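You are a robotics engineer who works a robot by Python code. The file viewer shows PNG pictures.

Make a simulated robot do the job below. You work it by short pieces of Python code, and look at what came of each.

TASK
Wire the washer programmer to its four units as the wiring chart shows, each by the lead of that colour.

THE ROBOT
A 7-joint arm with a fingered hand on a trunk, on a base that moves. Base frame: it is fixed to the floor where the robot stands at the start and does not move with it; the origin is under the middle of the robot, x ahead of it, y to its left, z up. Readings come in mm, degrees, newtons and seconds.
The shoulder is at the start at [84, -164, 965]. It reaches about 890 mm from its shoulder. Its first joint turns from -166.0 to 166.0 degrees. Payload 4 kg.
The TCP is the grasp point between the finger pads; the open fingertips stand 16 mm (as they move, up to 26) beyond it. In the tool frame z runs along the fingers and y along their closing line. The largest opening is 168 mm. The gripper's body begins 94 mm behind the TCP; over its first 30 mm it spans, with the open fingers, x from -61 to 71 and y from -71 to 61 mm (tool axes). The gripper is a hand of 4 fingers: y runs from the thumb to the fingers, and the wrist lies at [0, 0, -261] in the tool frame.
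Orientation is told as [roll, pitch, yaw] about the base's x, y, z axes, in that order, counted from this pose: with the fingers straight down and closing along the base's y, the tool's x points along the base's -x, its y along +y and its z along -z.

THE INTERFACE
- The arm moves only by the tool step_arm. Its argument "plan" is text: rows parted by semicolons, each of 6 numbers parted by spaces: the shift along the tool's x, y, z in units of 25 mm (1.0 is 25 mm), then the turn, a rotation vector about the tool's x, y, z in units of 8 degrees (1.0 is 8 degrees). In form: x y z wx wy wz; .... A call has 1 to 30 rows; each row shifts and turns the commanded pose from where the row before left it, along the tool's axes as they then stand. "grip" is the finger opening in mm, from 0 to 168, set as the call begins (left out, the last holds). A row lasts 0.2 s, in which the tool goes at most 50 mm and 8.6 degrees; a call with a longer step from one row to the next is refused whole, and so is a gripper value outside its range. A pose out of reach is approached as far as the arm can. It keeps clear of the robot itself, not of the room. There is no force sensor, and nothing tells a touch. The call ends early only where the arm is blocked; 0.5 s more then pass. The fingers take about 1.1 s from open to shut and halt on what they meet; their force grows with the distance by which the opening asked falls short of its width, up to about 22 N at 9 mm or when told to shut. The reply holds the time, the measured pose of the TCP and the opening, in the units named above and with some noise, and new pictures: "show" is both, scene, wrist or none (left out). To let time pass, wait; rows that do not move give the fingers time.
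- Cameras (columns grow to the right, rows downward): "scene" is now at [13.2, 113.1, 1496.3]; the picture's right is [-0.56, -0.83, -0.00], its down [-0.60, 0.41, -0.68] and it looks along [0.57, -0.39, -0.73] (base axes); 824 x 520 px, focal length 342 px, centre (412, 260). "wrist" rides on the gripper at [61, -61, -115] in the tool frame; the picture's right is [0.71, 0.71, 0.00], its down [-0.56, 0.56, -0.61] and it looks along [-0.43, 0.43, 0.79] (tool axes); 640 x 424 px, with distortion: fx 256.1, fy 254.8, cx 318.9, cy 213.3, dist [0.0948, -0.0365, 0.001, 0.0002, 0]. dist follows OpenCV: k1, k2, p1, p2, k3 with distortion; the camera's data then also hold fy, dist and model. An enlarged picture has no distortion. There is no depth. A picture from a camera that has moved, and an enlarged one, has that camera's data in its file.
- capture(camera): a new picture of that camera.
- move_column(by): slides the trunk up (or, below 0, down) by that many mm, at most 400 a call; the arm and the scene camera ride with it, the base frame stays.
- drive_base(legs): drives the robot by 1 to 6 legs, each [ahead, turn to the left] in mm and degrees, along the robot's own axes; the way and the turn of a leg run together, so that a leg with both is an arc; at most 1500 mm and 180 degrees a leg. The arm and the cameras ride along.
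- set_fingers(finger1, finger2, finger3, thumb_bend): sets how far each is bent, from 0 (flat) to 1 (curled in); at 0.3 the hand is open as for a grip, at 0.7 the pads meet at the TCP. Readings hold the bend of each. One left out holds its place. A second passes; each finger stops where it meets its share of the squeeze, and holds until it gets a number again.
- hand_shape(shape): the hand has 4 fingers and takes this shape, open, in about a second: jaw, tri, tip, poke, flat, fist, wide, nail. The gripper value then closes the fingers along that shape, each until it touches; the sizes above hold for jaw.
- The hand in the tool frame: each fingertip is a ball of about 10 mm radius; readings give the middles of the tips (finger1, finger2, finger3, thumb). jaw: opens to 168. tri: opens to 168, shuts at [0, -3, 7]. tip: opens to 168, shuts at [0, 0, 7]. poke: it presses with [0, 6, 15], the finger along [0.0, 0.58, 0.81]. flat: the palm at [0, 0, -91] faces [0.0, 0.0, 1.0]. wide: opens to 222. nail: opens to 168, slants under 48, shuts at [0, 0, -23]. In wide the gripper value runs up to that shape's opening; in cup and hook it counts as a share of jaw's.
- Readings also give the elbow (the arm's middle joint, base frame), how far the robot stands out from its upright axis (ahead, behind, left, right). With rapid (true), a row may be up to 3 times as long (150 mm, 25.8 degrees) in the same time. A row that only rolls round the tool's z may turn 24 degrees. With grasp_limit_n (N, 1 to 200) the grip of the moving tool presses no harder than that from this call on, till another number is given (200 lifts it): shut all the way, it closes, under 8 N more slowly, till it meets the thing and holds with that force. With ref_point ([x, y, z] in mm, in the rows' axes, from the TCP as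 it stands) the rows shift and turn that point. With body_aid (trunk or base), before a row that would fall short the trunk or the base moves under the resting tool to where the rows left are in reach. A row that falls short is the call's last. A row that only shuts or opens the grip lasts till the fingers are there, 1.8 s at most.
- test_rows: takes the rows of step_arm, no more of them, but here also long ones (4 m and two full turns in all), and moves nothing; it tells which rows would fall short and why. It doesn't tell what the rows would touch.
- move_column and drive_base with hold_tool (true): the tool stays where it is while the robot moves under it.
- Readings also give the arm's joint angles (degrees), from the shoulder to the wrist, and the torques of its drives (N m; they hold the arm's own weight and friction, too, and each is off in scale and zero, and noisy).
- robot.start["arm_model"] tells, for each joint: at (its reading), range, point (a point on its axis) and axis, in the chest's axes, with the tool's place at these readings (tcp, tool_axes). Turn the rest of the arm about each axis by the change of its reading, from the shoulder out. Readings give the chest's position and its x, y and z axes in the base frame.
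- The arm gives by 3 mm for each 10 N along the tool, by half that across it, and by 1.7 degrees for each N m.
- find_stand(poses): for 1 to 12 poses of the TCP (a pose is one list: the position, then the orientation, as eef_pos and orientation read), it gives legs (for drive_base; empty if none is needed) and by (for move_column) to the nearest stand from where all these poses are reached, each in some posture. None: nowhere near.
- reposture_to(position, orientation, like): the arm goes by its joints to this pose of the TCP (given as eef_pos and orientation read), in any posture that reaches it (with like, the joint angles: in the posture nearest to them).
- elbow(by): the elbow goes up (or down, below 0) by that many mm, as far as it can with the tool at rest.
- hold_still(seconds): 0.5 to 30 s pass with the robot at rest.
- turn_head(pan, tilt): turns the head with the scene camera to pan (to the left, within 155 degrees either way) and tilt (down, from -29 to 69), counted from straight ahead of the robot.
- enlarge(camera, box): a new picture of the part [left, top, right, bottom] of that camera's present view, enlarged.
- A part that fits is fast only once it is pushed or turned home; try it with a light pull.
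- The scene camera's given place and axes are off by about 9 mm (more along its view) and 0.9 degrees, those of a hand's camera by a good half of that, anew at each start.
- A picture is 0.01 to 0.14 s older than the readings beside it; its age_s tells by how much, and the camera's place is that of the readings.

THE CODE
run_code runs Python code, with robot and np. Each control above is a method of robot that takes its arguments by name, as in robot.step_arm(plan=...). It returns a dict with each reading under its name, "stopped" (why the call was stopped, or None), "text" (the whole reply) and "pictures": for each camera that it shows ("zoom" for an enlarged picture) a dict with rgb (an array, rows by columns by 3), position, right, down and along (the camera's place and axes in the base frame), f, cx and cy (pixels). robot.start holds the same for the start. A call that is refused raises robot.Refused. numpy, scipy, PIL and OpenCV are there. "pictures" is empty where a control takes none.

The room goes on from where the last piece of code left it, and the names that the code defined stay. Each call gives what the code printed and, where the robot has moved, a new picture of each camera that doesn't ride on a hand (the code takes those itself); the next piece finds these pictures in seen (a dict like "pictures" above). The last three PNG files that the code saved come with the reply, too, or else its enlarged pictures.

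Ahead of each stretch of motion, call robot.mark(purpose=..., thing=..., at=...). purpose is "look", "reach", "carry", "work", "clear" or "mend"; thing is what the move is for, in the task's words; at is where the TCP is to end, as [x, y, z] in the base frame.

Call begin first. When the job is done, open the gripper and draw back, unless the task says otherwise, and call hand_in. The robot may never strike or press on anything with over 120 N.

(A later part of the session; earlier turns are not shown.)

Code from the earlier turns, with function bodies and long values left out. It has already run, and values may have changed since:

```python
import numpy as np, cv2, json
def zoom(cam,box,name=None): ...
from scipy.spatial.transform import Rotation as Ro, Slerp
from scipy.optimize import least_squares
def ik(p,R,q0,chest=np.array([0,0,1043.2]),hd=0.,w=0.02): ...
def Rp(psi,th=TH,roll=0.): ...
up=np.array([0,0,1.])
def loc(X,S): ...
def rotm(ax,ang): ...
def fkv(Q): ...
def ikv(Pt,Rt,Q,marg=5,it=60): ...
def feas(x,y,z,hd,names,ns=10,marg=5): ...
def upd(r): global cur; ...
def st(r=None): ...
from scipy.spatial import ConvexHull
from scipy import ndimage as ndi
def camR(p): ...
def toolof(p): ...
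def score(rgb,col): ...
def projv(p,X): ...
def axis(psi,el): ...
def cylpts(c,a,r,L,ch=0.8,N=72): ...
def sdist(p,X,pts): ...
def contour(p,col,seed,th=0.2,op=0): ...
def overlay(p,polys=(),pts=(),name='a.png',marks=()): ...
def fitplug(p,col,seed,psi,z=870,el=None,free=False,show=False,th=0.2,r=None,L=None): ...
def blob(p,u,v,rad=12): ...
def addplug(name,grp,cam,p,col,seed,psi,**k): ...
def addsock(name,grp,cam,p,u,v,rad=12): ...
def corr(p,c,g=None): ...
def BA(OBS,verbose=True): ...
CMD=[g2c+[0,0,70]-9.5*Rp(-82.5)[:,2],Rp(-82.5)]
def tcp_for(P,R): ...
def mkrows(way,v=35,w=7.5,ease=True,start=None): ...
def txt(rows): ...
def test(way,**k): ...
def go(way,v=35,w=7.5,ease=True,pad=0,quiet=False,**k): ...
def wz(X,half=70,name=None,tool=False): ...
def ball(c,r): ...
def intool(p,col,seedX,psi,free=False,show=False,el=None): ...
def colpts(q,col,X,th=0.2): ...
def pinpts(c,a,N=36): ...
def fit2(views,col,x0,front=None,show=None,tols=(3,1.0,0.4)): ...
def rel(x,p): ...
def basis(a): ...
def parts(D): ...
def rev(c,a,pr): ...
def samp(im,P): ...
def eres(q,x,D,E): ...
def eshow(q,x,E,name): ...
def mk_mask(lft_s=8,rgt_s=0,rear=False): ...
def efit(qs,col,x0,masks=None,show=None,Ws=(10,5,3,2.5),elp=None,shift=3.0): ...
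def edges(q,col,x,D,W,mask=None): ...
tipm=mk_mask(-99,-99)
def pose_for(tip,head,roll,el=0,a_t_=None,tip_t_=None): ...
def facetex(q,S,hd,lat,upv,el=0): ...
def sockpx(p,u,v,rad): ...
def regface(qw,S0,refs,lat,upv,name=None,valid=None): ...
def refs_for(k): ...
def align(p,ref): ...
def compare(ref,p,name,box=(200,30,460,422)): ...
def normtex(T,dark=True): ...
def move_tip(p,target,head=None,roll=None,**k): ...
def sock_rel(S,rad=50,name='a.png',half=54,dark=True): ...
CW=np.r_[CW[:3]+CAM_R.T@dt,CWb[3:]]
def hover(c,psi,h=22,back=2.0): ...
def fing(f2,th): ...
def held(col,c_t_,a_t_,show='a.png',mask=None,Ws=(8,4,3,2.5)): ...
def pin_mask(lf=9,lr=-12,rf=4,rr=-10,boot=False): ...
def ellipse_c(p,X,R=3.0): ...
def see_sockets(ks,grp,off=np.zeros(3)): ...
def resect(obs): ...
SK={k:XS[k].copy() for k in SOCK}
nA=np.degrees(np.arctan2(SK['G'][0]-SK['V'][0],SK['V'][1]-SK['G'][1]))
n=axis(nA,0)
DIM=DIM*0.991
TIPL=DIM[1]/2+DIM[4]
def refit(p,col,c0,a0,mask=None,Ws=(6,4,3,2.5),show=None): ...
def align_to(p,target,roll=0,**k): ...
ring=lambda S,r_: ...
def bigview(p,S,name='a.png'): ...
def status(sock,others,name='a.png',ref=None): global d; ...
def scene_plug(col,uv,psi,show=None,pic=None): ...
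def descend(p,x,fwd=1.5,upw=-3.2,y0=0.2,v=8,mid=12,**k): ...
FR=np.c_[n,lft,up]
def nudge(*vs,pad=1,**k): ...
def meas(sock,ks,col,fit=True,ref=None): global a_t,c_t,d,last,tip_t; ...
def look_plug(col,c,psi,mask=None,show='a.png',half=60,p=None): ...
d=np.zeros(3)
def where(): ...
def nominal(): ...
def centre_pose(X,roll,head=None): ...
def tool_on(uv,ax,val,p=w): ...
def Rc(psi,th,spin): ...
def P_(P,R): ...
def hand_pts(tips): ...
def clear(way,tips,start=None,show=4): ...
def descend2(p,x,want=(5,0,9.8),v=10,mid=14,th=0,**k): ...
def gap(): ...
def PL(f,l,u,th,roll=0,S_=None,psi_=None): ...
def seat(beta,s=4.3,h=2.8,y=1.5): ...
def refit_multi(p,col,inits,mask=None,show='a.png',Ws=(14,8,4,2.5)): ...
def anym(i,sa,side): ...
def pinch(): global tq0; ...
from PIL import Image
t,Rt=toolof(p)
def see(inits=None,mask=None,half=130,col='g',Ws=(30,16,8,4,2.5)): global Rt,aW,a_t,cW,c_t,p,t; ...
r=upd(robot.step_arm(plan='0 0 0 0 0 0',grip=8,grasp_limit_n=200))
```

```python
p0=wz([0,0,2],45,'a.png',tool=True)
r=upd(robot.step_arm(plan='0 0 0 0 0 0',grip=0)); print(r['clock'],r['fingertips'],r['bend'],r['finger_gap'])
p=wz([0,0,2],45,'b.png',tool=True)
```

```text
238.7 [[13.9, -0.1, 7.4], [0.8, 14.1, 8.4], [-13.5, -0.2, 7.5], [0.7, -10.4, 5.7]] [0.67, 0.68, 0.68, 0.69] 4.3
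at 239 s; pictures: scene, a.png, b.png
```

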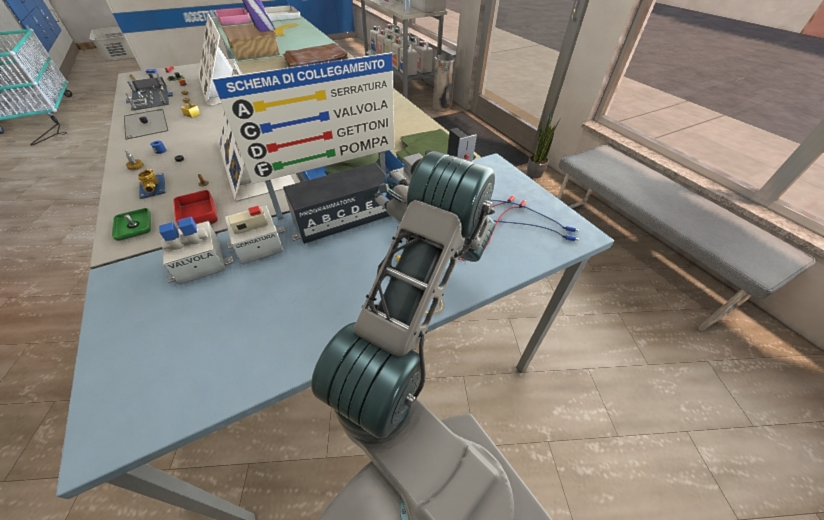

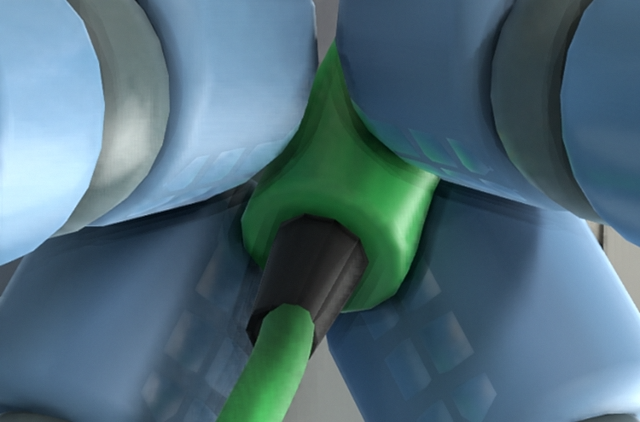

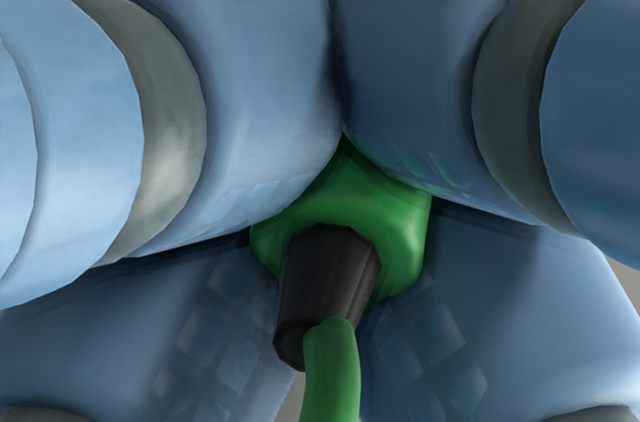

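```python
def enh(p,name,g=0.55,sc=2):
    a=p['rgb'].astype(float)/255; a=(a**g*255).astype(np.uint8); Image.fromarray(a).resize((a.shape[1]*sc,a.shape[0]*sc),Image.BICUBIC).save(name)
pz=wz([0,0,-4],28,tool=True); enh(pz,'a.png'); print(pz['f'],pz['rgb'].shape)
z=zoom('scene',[370,175,410,200]); enh(z,'c.png',.8,1)
```

```text
2913.2 (422, 640, 3)
at 239 s; pictures: a.png, c.png
```

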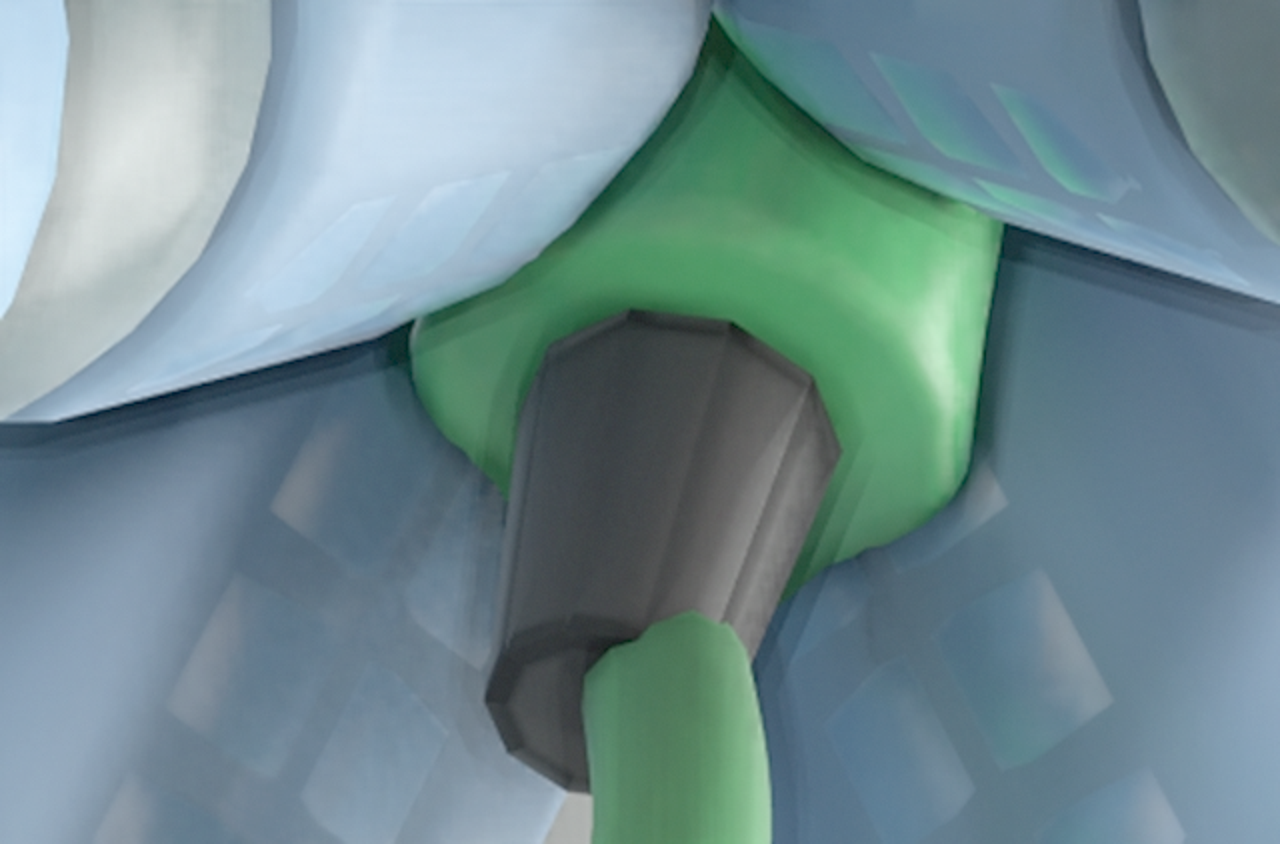

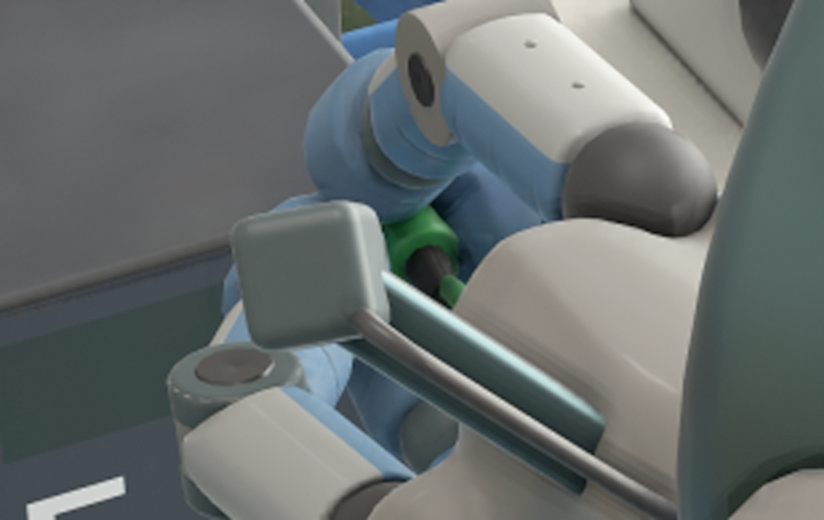

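```python
def pol(c,a,s,r,sp,n=10):
    u=np.cross(a,[0,1,0.]); u/=np.linalg.norm(u); v=np.cross(a,u); an=sp+np.arange(n)*2*np.pi/n
    return c+s*a+r*(np.outer(np.cos(an),u)+np.outer(np.sin(an),v))
KB=1.017
def tmodel(y,D=None):
    D=DIM if D is None else D
    c=y[:3]; a=np.array([y[3],y[4],1.]); a/=np.linalg.norm(a); L=D[1]
    boot=np.vstack([pol(c,a,-L/2,D[5]*KB,y[5]),pol(c,a,-L/2-D[7],D[6]*KB,y[5])])
    body=rev(c,a,parts(D)[0]); pin=rev(c,a,parts(D)[1])
    return c,a,boot,body,pin
def tcam(p):
    """the picture's camera in the tool frame"""
    q=dict(corr(p,CW)); t,Rt=toolof(p); q['position']=Rt.T@(np.array(q['position'])-t)
    for k in('right','down','along'): q[k]=Rt.T@np.array(q[k])
    return q
def hull_pts(q,X,step=3):
    U=projv(q,X); H=ConvexHull(U); V=U[H.vertices]; V=np.vstack([V,V[:1]]); s=np.r_[0,np.cumsum(np.linalg.norm(np.diff(V,axis=0),axis=1))]; ss=np.arange(0,s[-1],step)
    P=np.c_[np.interp(ss,s,V[:,0]),np.interp(ss,s,V[:,1])]; E=H.equations; return P,E[(P@E[:,:2].T+E[:,2]).argmax(1),:2],E
def rear_edges(q,col,y,W):
    c,a,boot,body,pin=tmodel(y); im=ndi.gaussian_filter(q['rgb'].astype(float),(.8,.8,0)); hh,ww=im.shape[:2]
    sm=im.sum(2)+25; SC=score(q['rgb'],col); BL=(im[...,2]-im[...,0])/sm*3
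    sat=(im.max(2)-im.min(2))/sm*3
    out=[]; Eb=hull_pts(q,boot)[2]
    for i,X in enumerate((boot,body)):
        P,N,E=hull_pts(q,X); ok=(P[:,0]>8)&(P[:,0]<ww-8)&(P[:,1]>8)&(P[:,1]<hh-8)
        if i==1:
            ok&=(P@Eb[:,:2].T+Eb[:,2]).max(1)>5
            A0,A1=projv(q,[c-a*DIM[1]/2,c-a*(DIM[1]/2-1)]); ax=A1-A0; ok&=((P-A0)@ax/(ax@ax))<3.5
        P,N=P[ok],N[ok]; d=np.arange(-W-5,W+5.01,.5); G=P[:,None]+d[None,:,None]*N[:,None]
        F=(sat if i==0 else -SC); pr=ndi.map_coordinates(F,[G[...,1]-.5,G[...,0]-.5],order=1,mode='nearest'); g=pr[:,6:]-pr[:,:-6]; dd=d[3:-3]
        res=[]
        for m in range(len(P)):
            gm=g[m]*(np.abs(dd)<=W)*(np.interp(dd-4,d,pr[m])<(0.30 if i==0 else -0.15)); k=gm.argmax()
            if gm[k]<0.05 or abs(dd[k])>W-.4: continue
            w_=np.clip(g[m]-g[m,k]*.5,0,None)*(np.abs(dd-dd[k])<3); e=(w_*dd).sum()/w_.sum(); res.append(P[m]+e*N[m])
        out.append(np.array(res).reshape(-1,2))
    return out
def rear_fit(p,col,y0s,tips=None,show='b.png',Ws=(24,12,6,4)):
    q=tcam(p); T=np.array(tips if tips is not None else cur['fingertips']); ctr=np.array([(T[0,0]+T[2,0])/2,(T[1,1]+T[3,1])/2,T[:,2].mean()]); best=None
    def f(y,E):
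        c,a,boot,body,pin=tmodel(y); o=c+a*(ctr[2]-c[2])/a[2]-ctr
        return np.concatenate([sdist(q,boot,E[0]),sdist(q,body,E[1]) if len(E[1]) else [],o[:2]*PRI])
    for y in y0s:
        try:
            for W in Ws:
                E=rear_edges(q,col,y,W); s=least_squares(f,y,args=(E,),loss='cauchy',f_scale=max(W/5,.8),x_scale=[1,1,1,.05,.05,.1]); y=s.x
        except Exception as e: continue
        sc=(np.abs(s.fun)<1).sum()
        if best is None or sc>best[0]: best=(sc,y,E,s)
    sc,y,E,s=best; c,a,boot,body,pin=tmodel(y)
    qq=dict(q); qq['rgb']=((q['rgb']/255.)**.6*255).astype(np.uint8); overlay(qq,[boot,body,pin],E,show)
    print('rear fit',sc,'/',len(s.fun),'c',c,'a',a,'sigma %.1f'%np.degrees(np.arccos(a[2])),'tip',c+TIPL*a,'axis at chuck',c+a*(ctr[2]-c[2])/a[2],'ctr',ctr,'s %.1f'%((c[2]-ctr[2])/a[2])); return y,c,a
PRI=1.5
def y_of(ax,ay,s,sp,ctr=(0,1.5,7.3)):
    a=np.array([ax,ay,1.]); a/=np.linalg.norm(a); return np.r_[np.array(ctr)+s*a,ax,ay,sp]
yy,c_t,a_t=rear_fit(pz,'g',[y_of(ax,ay,s,sp) for ax in (0.1,.3) for ay in (0,.2) for s in (4,6) for sp in (0,.31)])
```

```text
rear fit 149 / 226 c [ 1.92  2.97 13.19] a [0.26 0.02 0.96] sigma 15.4 tip [ 7.8   3.41 34.62] axis at chuck [0.3  2.85 7.25] ctr [0.2  1.85 7.25] s 6.2
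at 239 s; pictures: b.png
```

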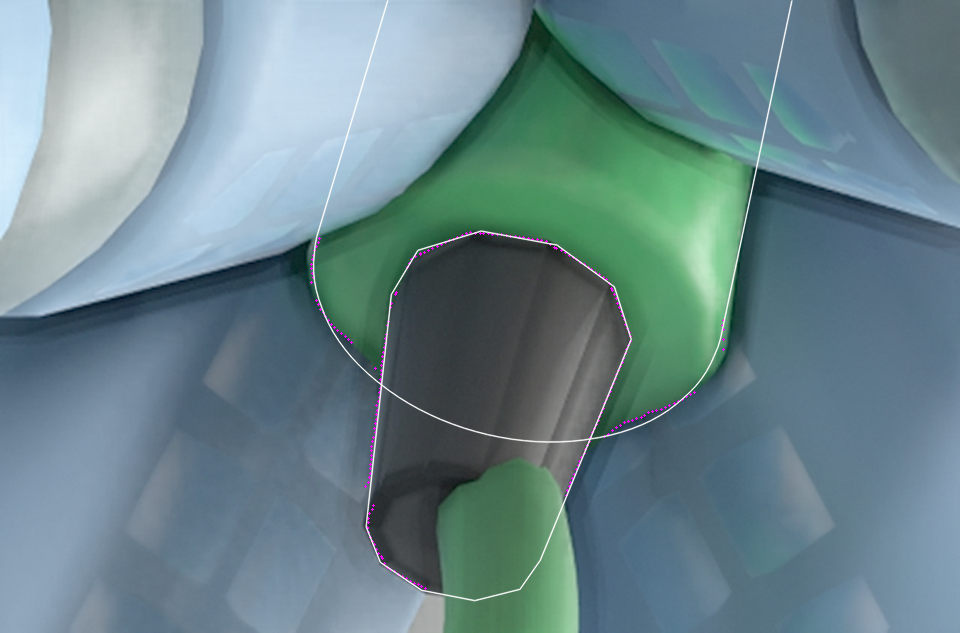

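```python
tip_t=c_t+TIPL*a_t
def PI(sock,f,l=0,u=0,roll=0,pitch=0,yaw=0):
    """hand pose with the pin's tip at (f,l,u) from the socket, plug along the face normal (pitch>0: nose down)"""
    aw=axis(nA+yaw,-pitch); e1=up-aw*(aw@up); e1/=np.linalg.norm(e1); e1=Ro.from_rotvec(aw*np.radians(roll)).apply(e1)
    x_=np.array([1.,0,0])-a_t*a_t[0]; x_/=np.linalg.norm(x_)
    R=np.c_[aw,e1,np.cross(aw,e1)]@np.c_[a_t,x_,np.cross(a_t,x_)].T
    return (SK[sock]+FR@[f,l,u]-R@tip_t,R)
def lowest(P,tips=(14,14,14,11)):
    X,Rr,N=hand_pts(tips); Z=(P[0]+X@P[1].T)[:,2]-Rr-861.5; return {n_:round(float(Z[np.char.startswith(N,n_)].min()),1) for n_ in('f2','f3','th','wrist')}
for pitch in (0,3,6):
    for roll in (25,30,35,40,45): print(pitch,roll,lowest(PI('F',0,roll=roll,pitch=pitch)))
```

```text
0 25 {'f2': 16.3, 'f3': -6.4, 'th': 35.6, 'wrist': 34.9}
0 30 {'f2': 12.0, 'f3': -4.8, 'th': 36.7, 'wrist': 33.5}
0 35 {'f2': 7.8, 'f3': -3.0, 'th': 37.7, 'wrist': 31.9}
0 40 {'f2': 3.7, 'f3': -1.0, 'th': 38.7, 'wrist': 30.1}
0 45 {'f2': -0.2, 'f3': 1.3, 'th': 39.6, 'wrist': 28.0}
3 25 {'f2': 20.3, 'f3': -1.6, 'th': 37.1, 'wrist': 43.0}
3 30 {'f2': 16.0, 'f3': -0.0, 'th': 38.2, 'wrist': 41.6}
3 35 {'f2': 11.8, 'f3': 1.8, 'th': 39.2, 'wrist': 40.0}
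3 40 {'f2': 7.7, 'f3': 3.8, 'th': 40.2, 'wrist': 38.2}
3 45 {'f2': 3.8, 'f3': 6.0, 'th': 41.1, 'wrist': 36.2}
6 25 {'f2': 24.3, 'f3': 3.2, 'th': 38.6, 'wrist': 51.0}
6 30 {'f2': 20.0, 'f3': 4.8, 'th': 39.7, 'wrist': 49.7}
6 35 {'f2': 15.8, 'f3': 6.6, 'th': 40.7, 'wrist': 48.0}
6 40 {'f2': 11.8, 'f3': 8.6, 'th': 41.7, 'wrist': 46.2}
6 45 {'f2': 7.9, 'f3': 10.9, 'th': 42.6, 'wrist': 44.2}
at 239 s; pictures: none, as the robot has not moved
```

```python
way=[PI('F',-16,0,50,roll=30,pitch=0),PI('F',-16,0,12,roll=43,pitch=2),PI('F',-16,0,3,roll=43,pitch=2)]
test(way,v=18,w=7); clear(way,[14,14,14,11],show=6)
robot.mark(purpose='carry',thing='green lead, plug to socket F',at=list(map(float,way[-1][0])))
r=go(way,v=18,w=7,pad=1)
w=robot.capture(camera='wrist')['pictures']['wrist']; Image.fromarray(w['rgb']).resize((1280,848),Image.LANCZOS).save('a.png')
pz=wz([0,0,-4],28,tool=True); yy,c_t,a_t=rear_fit(pz,'g',[yy]); tip_t=c_t+TIPL*a_t
z=zoom('scene',[345,195,425,265],'c.png')
```

```text
8 rows: every row is in reach
fingertips at the last pose, as now bent (base frame): [[697.0, -282.0, 917.0], [693.0, -281.0, 899.0], [690.0, -264.0, 900.0], [693.0, -265.0, 915.0]]
clear: [(6.7, 'table', 'f3', 1.0), (19.7, 'table', 'f3tip', 1.0), (29.4, 'prog', 'f1tip', 0.38), (41.9, 'prog', 'f1', 0.96), (75.0, 'P', 'f1', 1.0), (76.3, 'P', 'f1tip', 1.0)]
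t 241.1 err [-2.27 -0.39  3.22] [0.06 0.07 0.11] q [2.5, 64.4, 62.8, 100.4, -72.7, -12.7, 65.4] 
 bend [0.68, 0.68, 0.69, 0.69] tips [-0.6, 12.6, 7.5] [-0.6, -9.7, 5.4] chest z 1091.2
rear fit 189 / 220 c [ 1.24  3.43 11.59] a [0.15 0.03 0.99] sigma 8.7 tip [ 4.52  4.17 33.56] axis at chuck [0.57 3.28 7.12] ctr [0.35 1.45 7.12] s 4.5
at 241 s; pictures: scene, a.png, b.png, c.png
```

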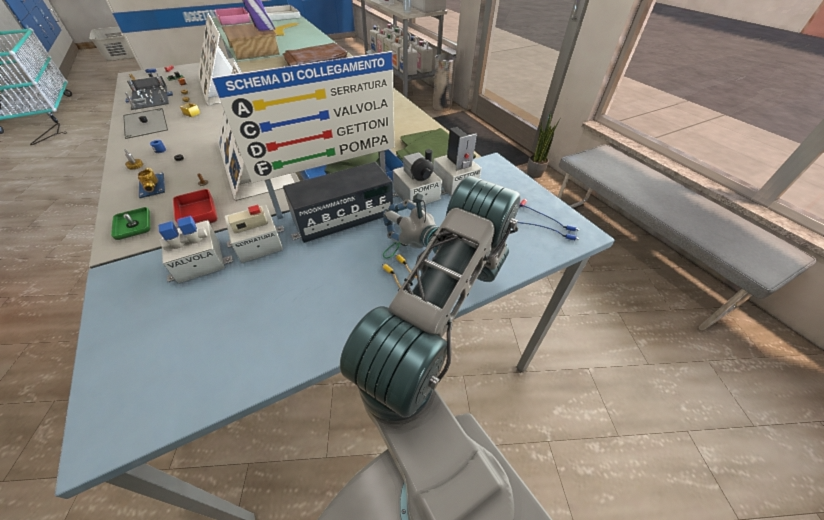

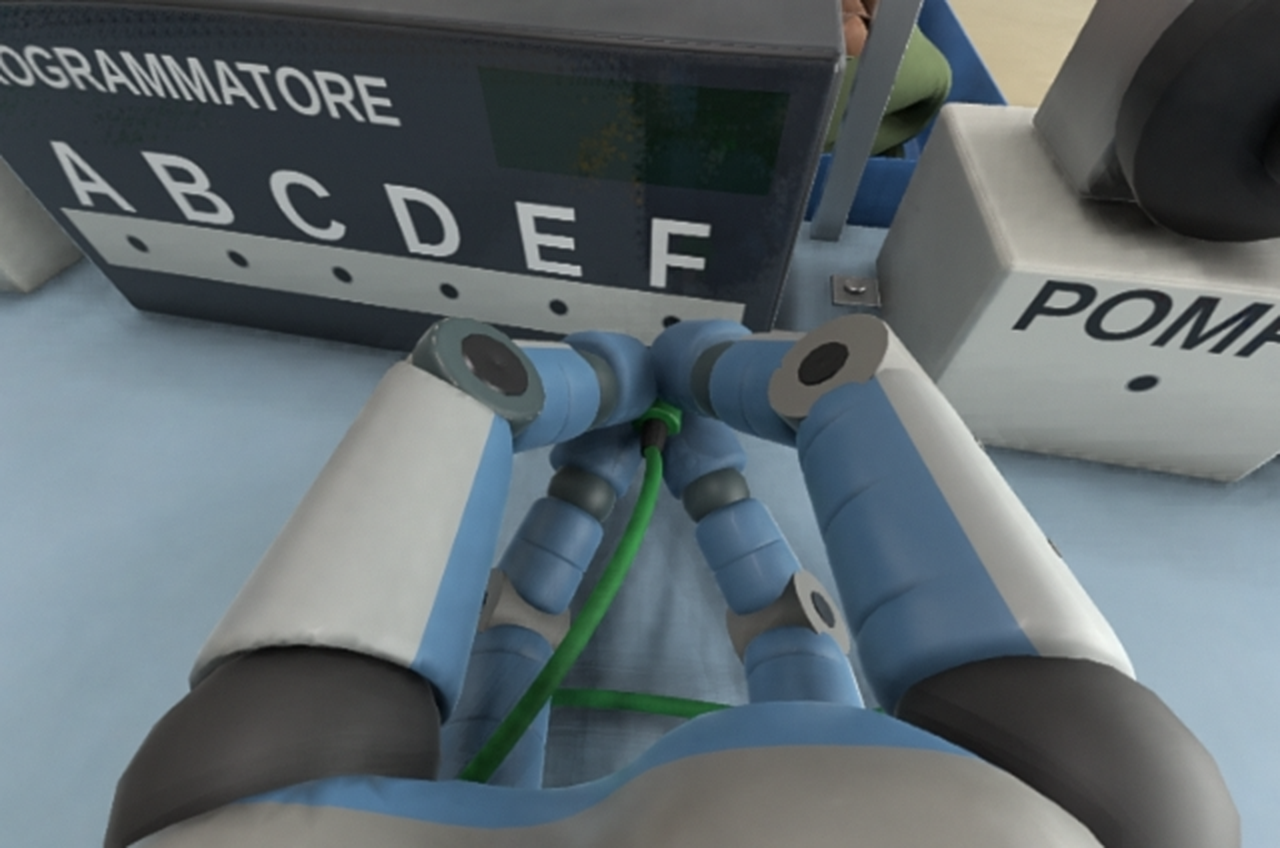

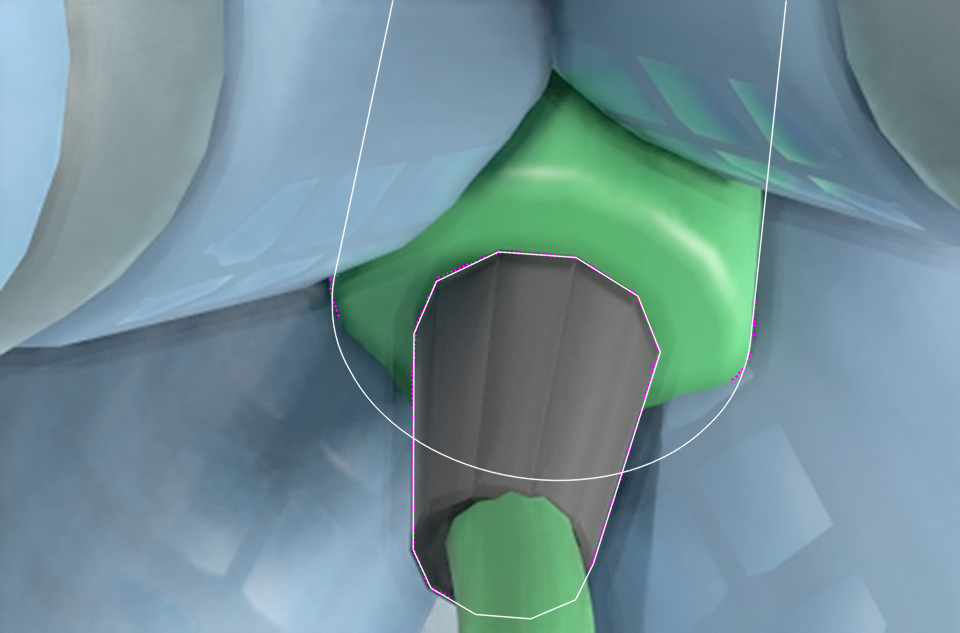

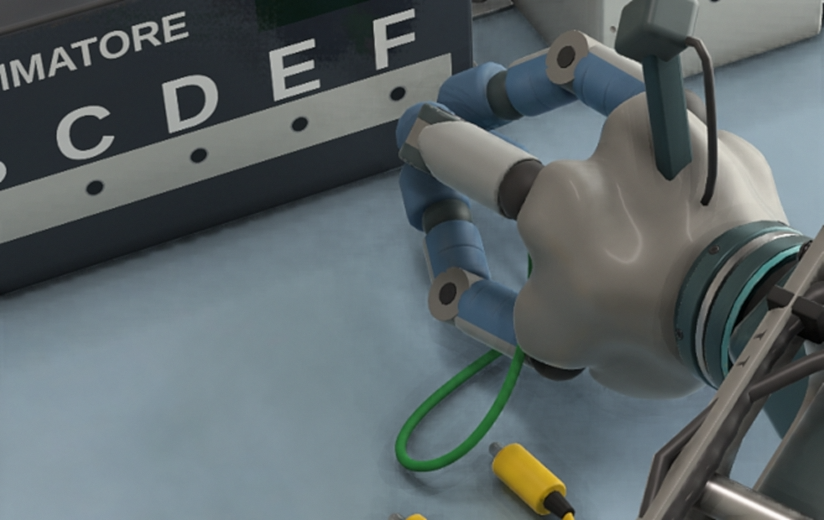

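```python
def state(sock,ks,col,fit=True,show='b.png'):
    global d,yy,c_t,a_t,tip_t,t,Rt,pz,tipL
    o=see_sockets(ks,None,d); d=resect(o)
    if fit:
        pz=wz([0,0,-4],28,tool=True); yy,c_t,a_t=rear_fit(pz,col,[yy,yy+[0,0,-1.5,0,0,0],yy+[0,0,0,0,0,.31]],show=show); tip_t=c_t+TIPL*a_t
    t,Rt=toolof(list(o.values())[0][0]); aw=FR.T@Rt@a_t; tipL=FR.T@(t+Rt@tip_t-SK[sock]-d)
    print('PIN TIP rel',sock,tipL,' yaw %.1f nose-down %.1f'%(np.degrees(np.arctan2(aw[1],aw[0])),-np.degrees(np.arcsin(aw[2]))),' lowest',lowest((t-d,Rt)),'cam-enc',FR.T@(t-d-np.array(cur['eef_pos'])))
d=np.zeros(3)
state('F',['C','D','E','P'],'g')
print(cur['fingertips'],cur['joint torques'])
pk=wz([-30,30,-50],110,tool=True); enh(pk,'a.png',.8)
pf=wz(SK['F']+d,54); overlay(pf,[],name='c.png',marks=[SK['F']+d]) if False else None
q=corr(pf,CW); overlay(q,[rev(t+Rt@c_t,Rt@a_t,parts(DIM)[1]),rev(t+Rt@c_t,Rt@a_t,parts(DIM)[0])],name='c.png',marks=[SK['F']+d])
```

```text
C [310.27 211.61] r 3.26; D [312.91 211.33] r 3.26; E [318.88 210.57] r 3.27; P [314.02 219.3 ] r 3.29; 
offset [-0.09  0.72  0.24] res [ 0.77  3.24  0.02  2.13 -2.03  0.75  1.09 -5.01]
rear fit 187 / 218 c [ 1.24  3.4  11.52] a [0.15 0.03 0.99] sigma 8.6 tip [ 4.5   4.16 33.5 ] axis at chuck [0.59 3.25 7.12] ctr [0.35 1.45 7.12] s 4.4
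PIN TIP rel F [-20.18  -1.41   2.44]  yaw 4.2 nose-down 7.6  lowest {'f2': 9.1, 'f3': 8.6, 'th': 45.3, 'wrist': 39.4} cam-enc [ 0.09 -2.22 -1.18]
[[12.9, -0.3, 8.1], [-0.6, 12.6, 7.5], [-12.2, -0.3, 7.5], [-0.6, -9.7, 5.4]] [0.03, 0.62, -14.58, -2.84, -2.39, -0.69, -0.05]
at 241 s; pictures: b.png, a.png, c.png
```

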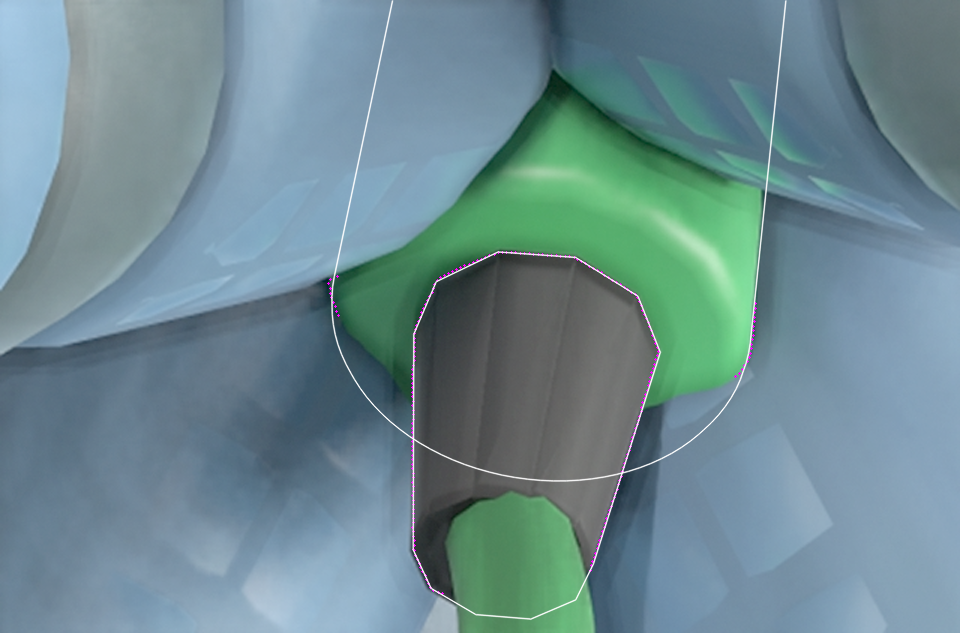

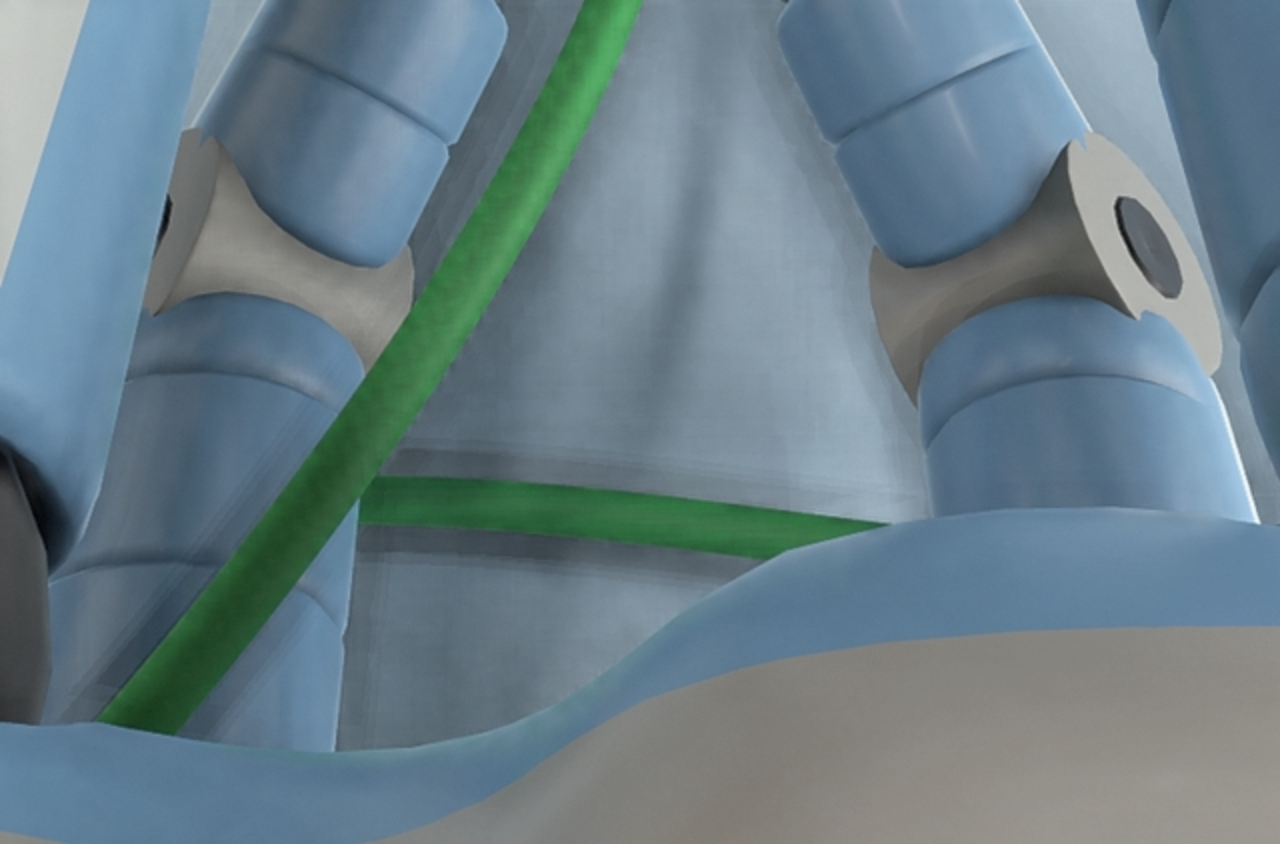

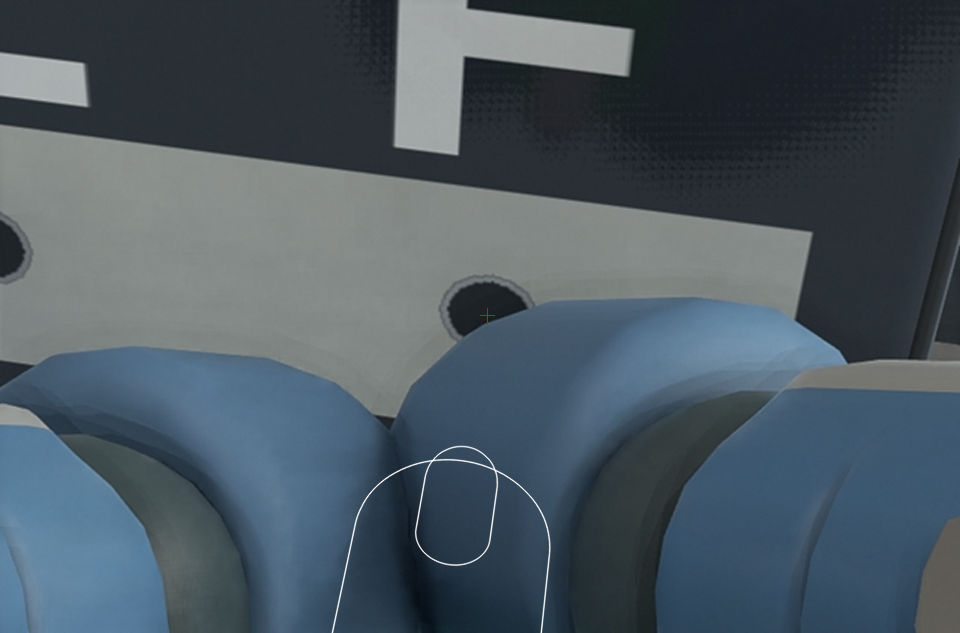

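```python
def aim(sock,f,l=0,u=0,roll=43,pitch=5,yaw=0):
    """commanded pose that brings the pin's tip there, by the last camera measurement"""
    P,R=PI(sock,f,l,u,roll,pitch,yaw); P=P+d
    return (CMD[0]+P-t, R@Rt.T@CMD[1])
way=[aim('F',-12),aim('F',-4)]
print(lowest(PI('F',-4,roll=43,pitch=5)), lowest(PI('F',-4,roll=45,pitch=5)))
tq0=np.array(cur['joint torques'])
r=go(way,v=6,w=3,pad=2)
state('F',['D','E','P'],'g'); print(cur['fingertips'],np.array(cur['joint torques'])-tq0)
z=zoom('scene',[375,195,405,220],'c.png')
```

```text
{'f2': 3.2, 'f3': 2.1, 'th': 41.6, 'wrist': 29.9} {'f2': 1.9, 'f3': 3.2, 'th': 42.0, 'wrist': 29.4}
t 242.4 err [-2.11  0.22  0.9 ] [ 0.1   0.21 -0.18] q [0.1, 63.8, 65.6, 99.6, -73.0, -21.1, 64.4] 
 bend [0.68, 0.68, 0.69, 0.69] tips [0.3, 15.4, 8.3] [-0.6, -9.7, 5.4] chest z 1091.2
D [312.87 218.16] r 3.28; E [319.2  218.59] r 3.30; P [321.33 228.12] r 3.31; 
offset [-0.95  0.66 -0.06] res [ 0.86  4.95 -1.79  2.75  0.83 -6.74]
rear fit 181 / 221 c [ 1.4   3.36 11.49] a [0.15 0.02 0.99] sigma 8.8 tip [ 4.77  3.88 33.46] axis at chuck [0.76 3.26 7.32] ctr [0.35 2.85 7.32] s 4.2
PIN TIP rel F [-2.65  0.12 -0.89]  yaw -0.0 nose-down 4.5  lowest {'f2': 2.0, 'f3': 1.2, 'th': 40.4, 'wrist': 29.0} cam-enc [ 1.33 -2.58 -0.05]
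[[12.9, -0.3, 8.1], [0.3, 15.4, 8.3], [-12.2, -0.3, 7.5], [-0.6, -9.7, 5.4]] [-0.16  0.28 -0.29  0.26 -0.04  0.05 -0.01]
at 242 s; pictures: scene, b.png, c.png
```

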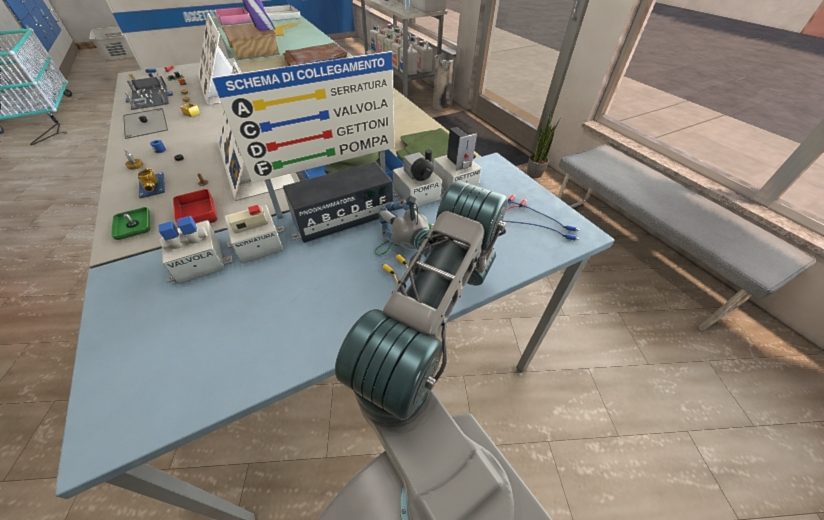

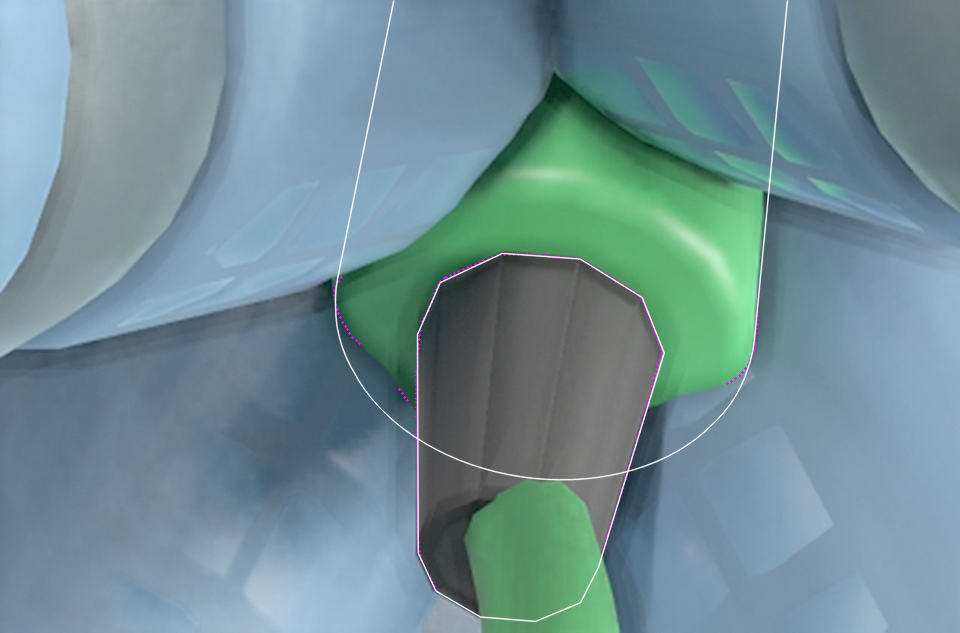

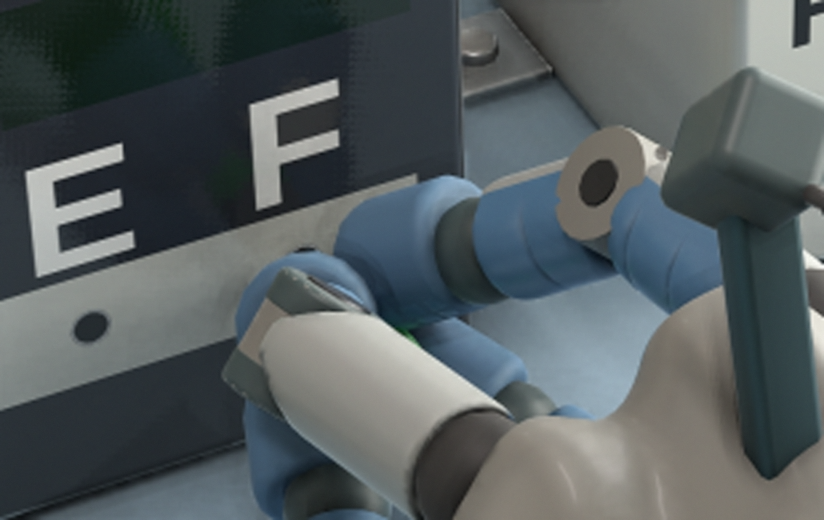

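```python
robot.mark(purpose='work',thing='green plug into socket F',at=list(map(float,CMD[0]+12*n)))
tq0=np.array(cur['joint torques'])
r=nudge((1.2,0,0.9),(2,0,0),(2,0,0),(2,0,0),pad=1)
state('F',['D','E','P'],'g'); print(cur['fingertips'])
z=zoom('scene',[375,195,405,220],'c.png')
```

```text
t 243.5 None err [-3.26 -1.31  0.6 ] tips [0.3, 15.4, 8.3] [-0.6, -9.7, 5.4] dq [-0.52 -1.05 -0.57 -0.63 -0.04 -0.26  0.03]
D [304.79 203.55] r 3.24; E [297.72 169.3 ] r 2.18; P [311.12 206.14] r 3.26; 
offset [0.22 2.69 1.74] res [ -3.31  -7.45   2.63  23.55   0.59 -13.99]
rear fit 187 / 228 c [ 1.3   3.39 11.38] a [0.14 0.02 0.99] sigma 8.3 tip [ 4.49  3.88 33.38] axis at chuck [0.72 3.3  7.32] ctr [0.35 2.85 7.32] s 4.1
PIN TIP rel F [ 1.83 -0.43 -1.5 ]  yaw 0.4 nose-down 4.8  lowest {'f2': 1.6, 'f3': 0.7, 'th': 40.0, 'wrist': 28.6} cam-enc [-0.11 -2.01 -1.06]
[[12.9, -0.3, 8.1], [0.3, 15.4, 8.3], [-12.2, -0.3, 7.5], [-0.6, -9.7, 5.4]]
at 244 s; pictures: scene, b.png, c.png
```

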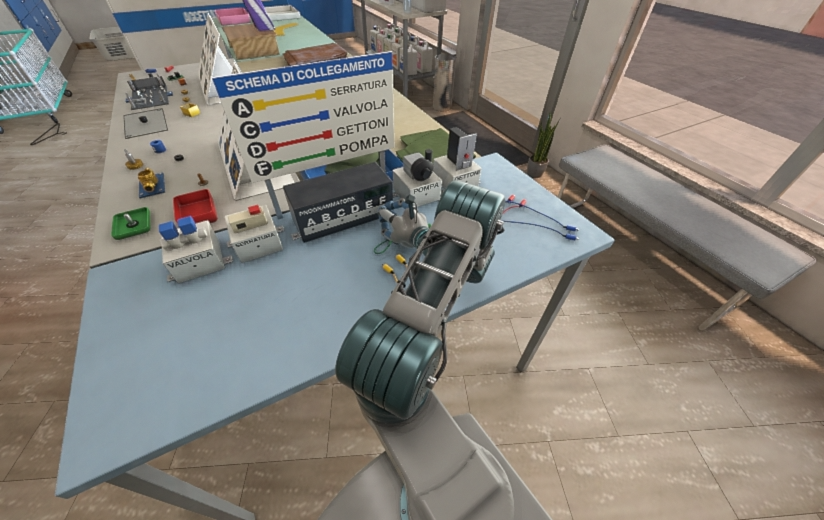

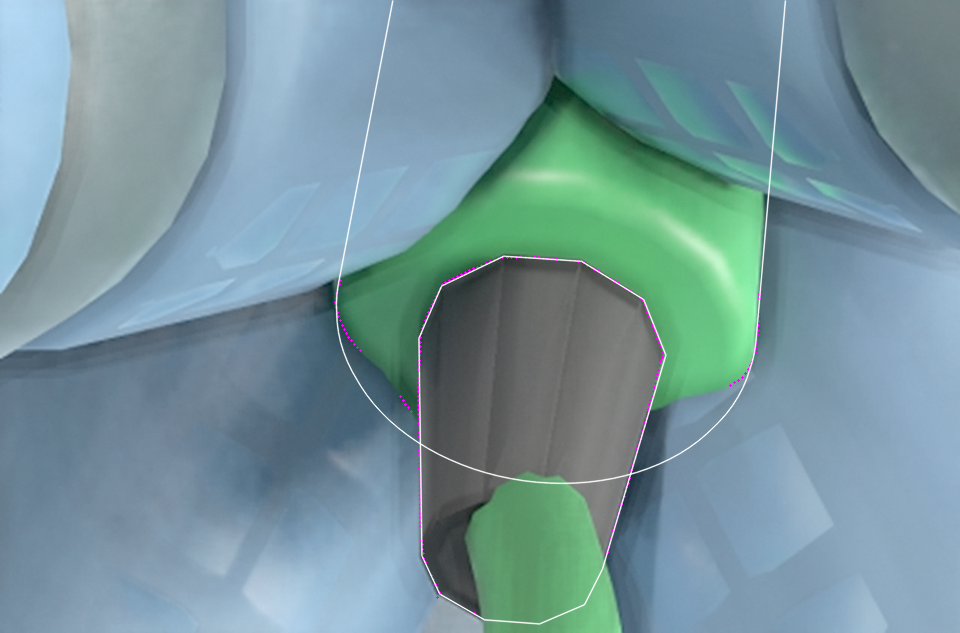

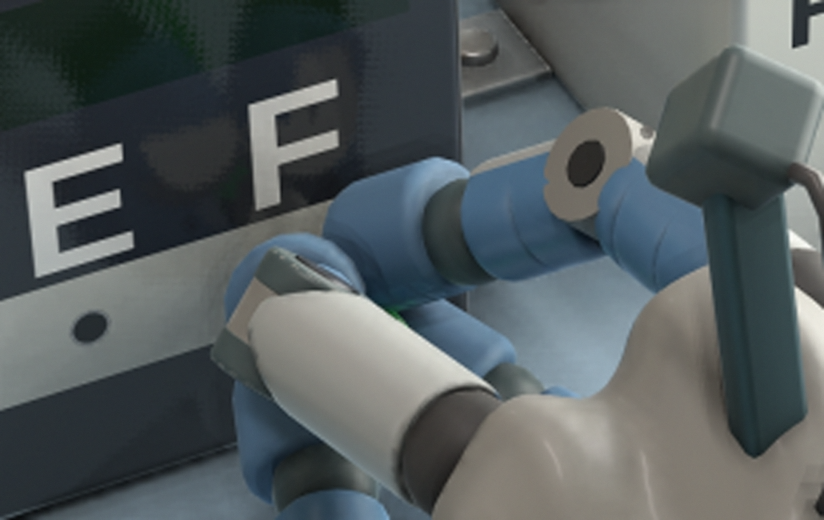

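```python
def state(sock,ks,col,fit=True,show='b.png'):
    global d,yy,c_t,a_t,tip_t,t,Rt,pz,tipL
    o={}
    for k in ks:
        try:
            p=wz(SK[k]+d,54); c,rr=ellipse_c(p,SK[k]+d)
            if 3.12<rr<3.45: o[k]=(p,c)
        except Exception as e: pass
    S0=SK[sock]; wt={k:1/(1+np.linalg.norm(SK[k]-S0)/150) for k in o}
    def f(x):
        Rr=Ro.from_rotvec(x[3:]*.01)
        return np.concatenate([(projv(corr(p,CW),S0+Rr.apply(SK[k]-S0)+x[:3])[0]-c)*wt[k] for k,(p,c) in o.items()]+[x[:3]/6,x[3:]*np.array([1,2,2.])])
    s=least_squares(f,np.zeros(6)); d=s.x[:3]; print('sockets',list(o),'d',FR.T@d,'rot',np.degrees(s.x[3:]*.01),'res',s.fun[:-6])
    if fit:
        pz=wz([0,0,-4],28,tool=True); yy,c_t,a_t=rear_fit(pz,col,[yy,yy+[0,0,-1.5,0,0,0],yy+[0,0,0,0,0,.31]],show=show); tip_t=c_t+TIPL*a_t
    t,Rt=toolof(list(o.values())[0][0]); aw=FR.T@Rt@a_t; tipL=FR.T@(t+Rt@tip_t-SK[sock]-d)
    print('PIN TIP rel',sock,tipL,' yaw %.1f nose-down %.1f'%(np.degrees(np.arctan2(aw[1],aw[0])),-np.degrees(np.arcsin(aw[2]))),' lowest',lowest((t-d,Rt)),'cam-enc',FR.T@(t-d-np.array(cur['eef_pos'])))
d=np.zeros(3); state('F',['C','D','E','P'],'g')
if tipL[0]>1.5:
    r=nudge((2,0.3,0),(2,0,0),(2,0,0),(1.5,0,0),pad=1)
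    state('F',['B','C','D','P'],'g'); print(cur['fingertips'])
    z=zoom('scene',[375,195,405,220],'c.png')
```

```text
sockets ['C', 'D', 'P'] d [-0.4   2.23  0.94] rot [ 0.16 -0.   -0.02] res [ 0.02 -0.03 -0.01  0.05  0.01 -0.03]
rear fit 172 / 228 c [ 1.73  3.07 11.53] a [ 0.18 -0.01  0.98] sigma 10.1 tip [ 5.64  2.94 33.41] axis at chuck [0.98 3.09 7.32] ctr [0.35 2.85 7.32] s 4.3
PIN TIP rel F [ 2.75 -0.06  0.76]  yaw 0.2 nose-down 2.4  lowest {'f2': 2.4, 'f3': 1.5, 'th': 40.8, 'wrist': 29.4} cam-enc [ 0.51 -1.55 -0.26]
t 244.6 None err [-7.13 -1.76  0.3 ] tips [0.3, 15.4, 8.3] [-0.6, -9.7, 5.4] dq [-2.11 -3.11 -2.25 -2.71 -0.42 -1.19  0.  ]
sockets ['B', 'C', 'D', 'P'] d [-2.02  1.86  0.5 ] rot [ 0.18 -0.   -0.  ] res [ 0.06 -0.   -0.04 -0.12 -0.01  0.13  0.01 -0.04]
rear fit 174 / 235 c [ 1.78  2.88 11.23] a [ 0.18 -0.04  0.98] sigma 10.8 tip [ 5.85  2.   33.06] axis at chuck [0.99 3.04 7.03] ctr [0.25 2.85 7.03] s 4.3
PIN TIP rel F [ 6.45 -0.07  1.51]  yaw 1.3 nose-down 0.9  lowest {'f2': 2.6, 'f3': 1.9, 'th': 40.8, 'wrist': 29.9} cam-enc [ 0.86 -1.91  0.08]
[[12.7, -0.2, 6.9], [0.3, 15.4, 8.3], [-12.2, -0.3, 7.5], [-0.6, -9.7, 5.4]]
at 245 s; pictures: scene, b.png, c.png
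```

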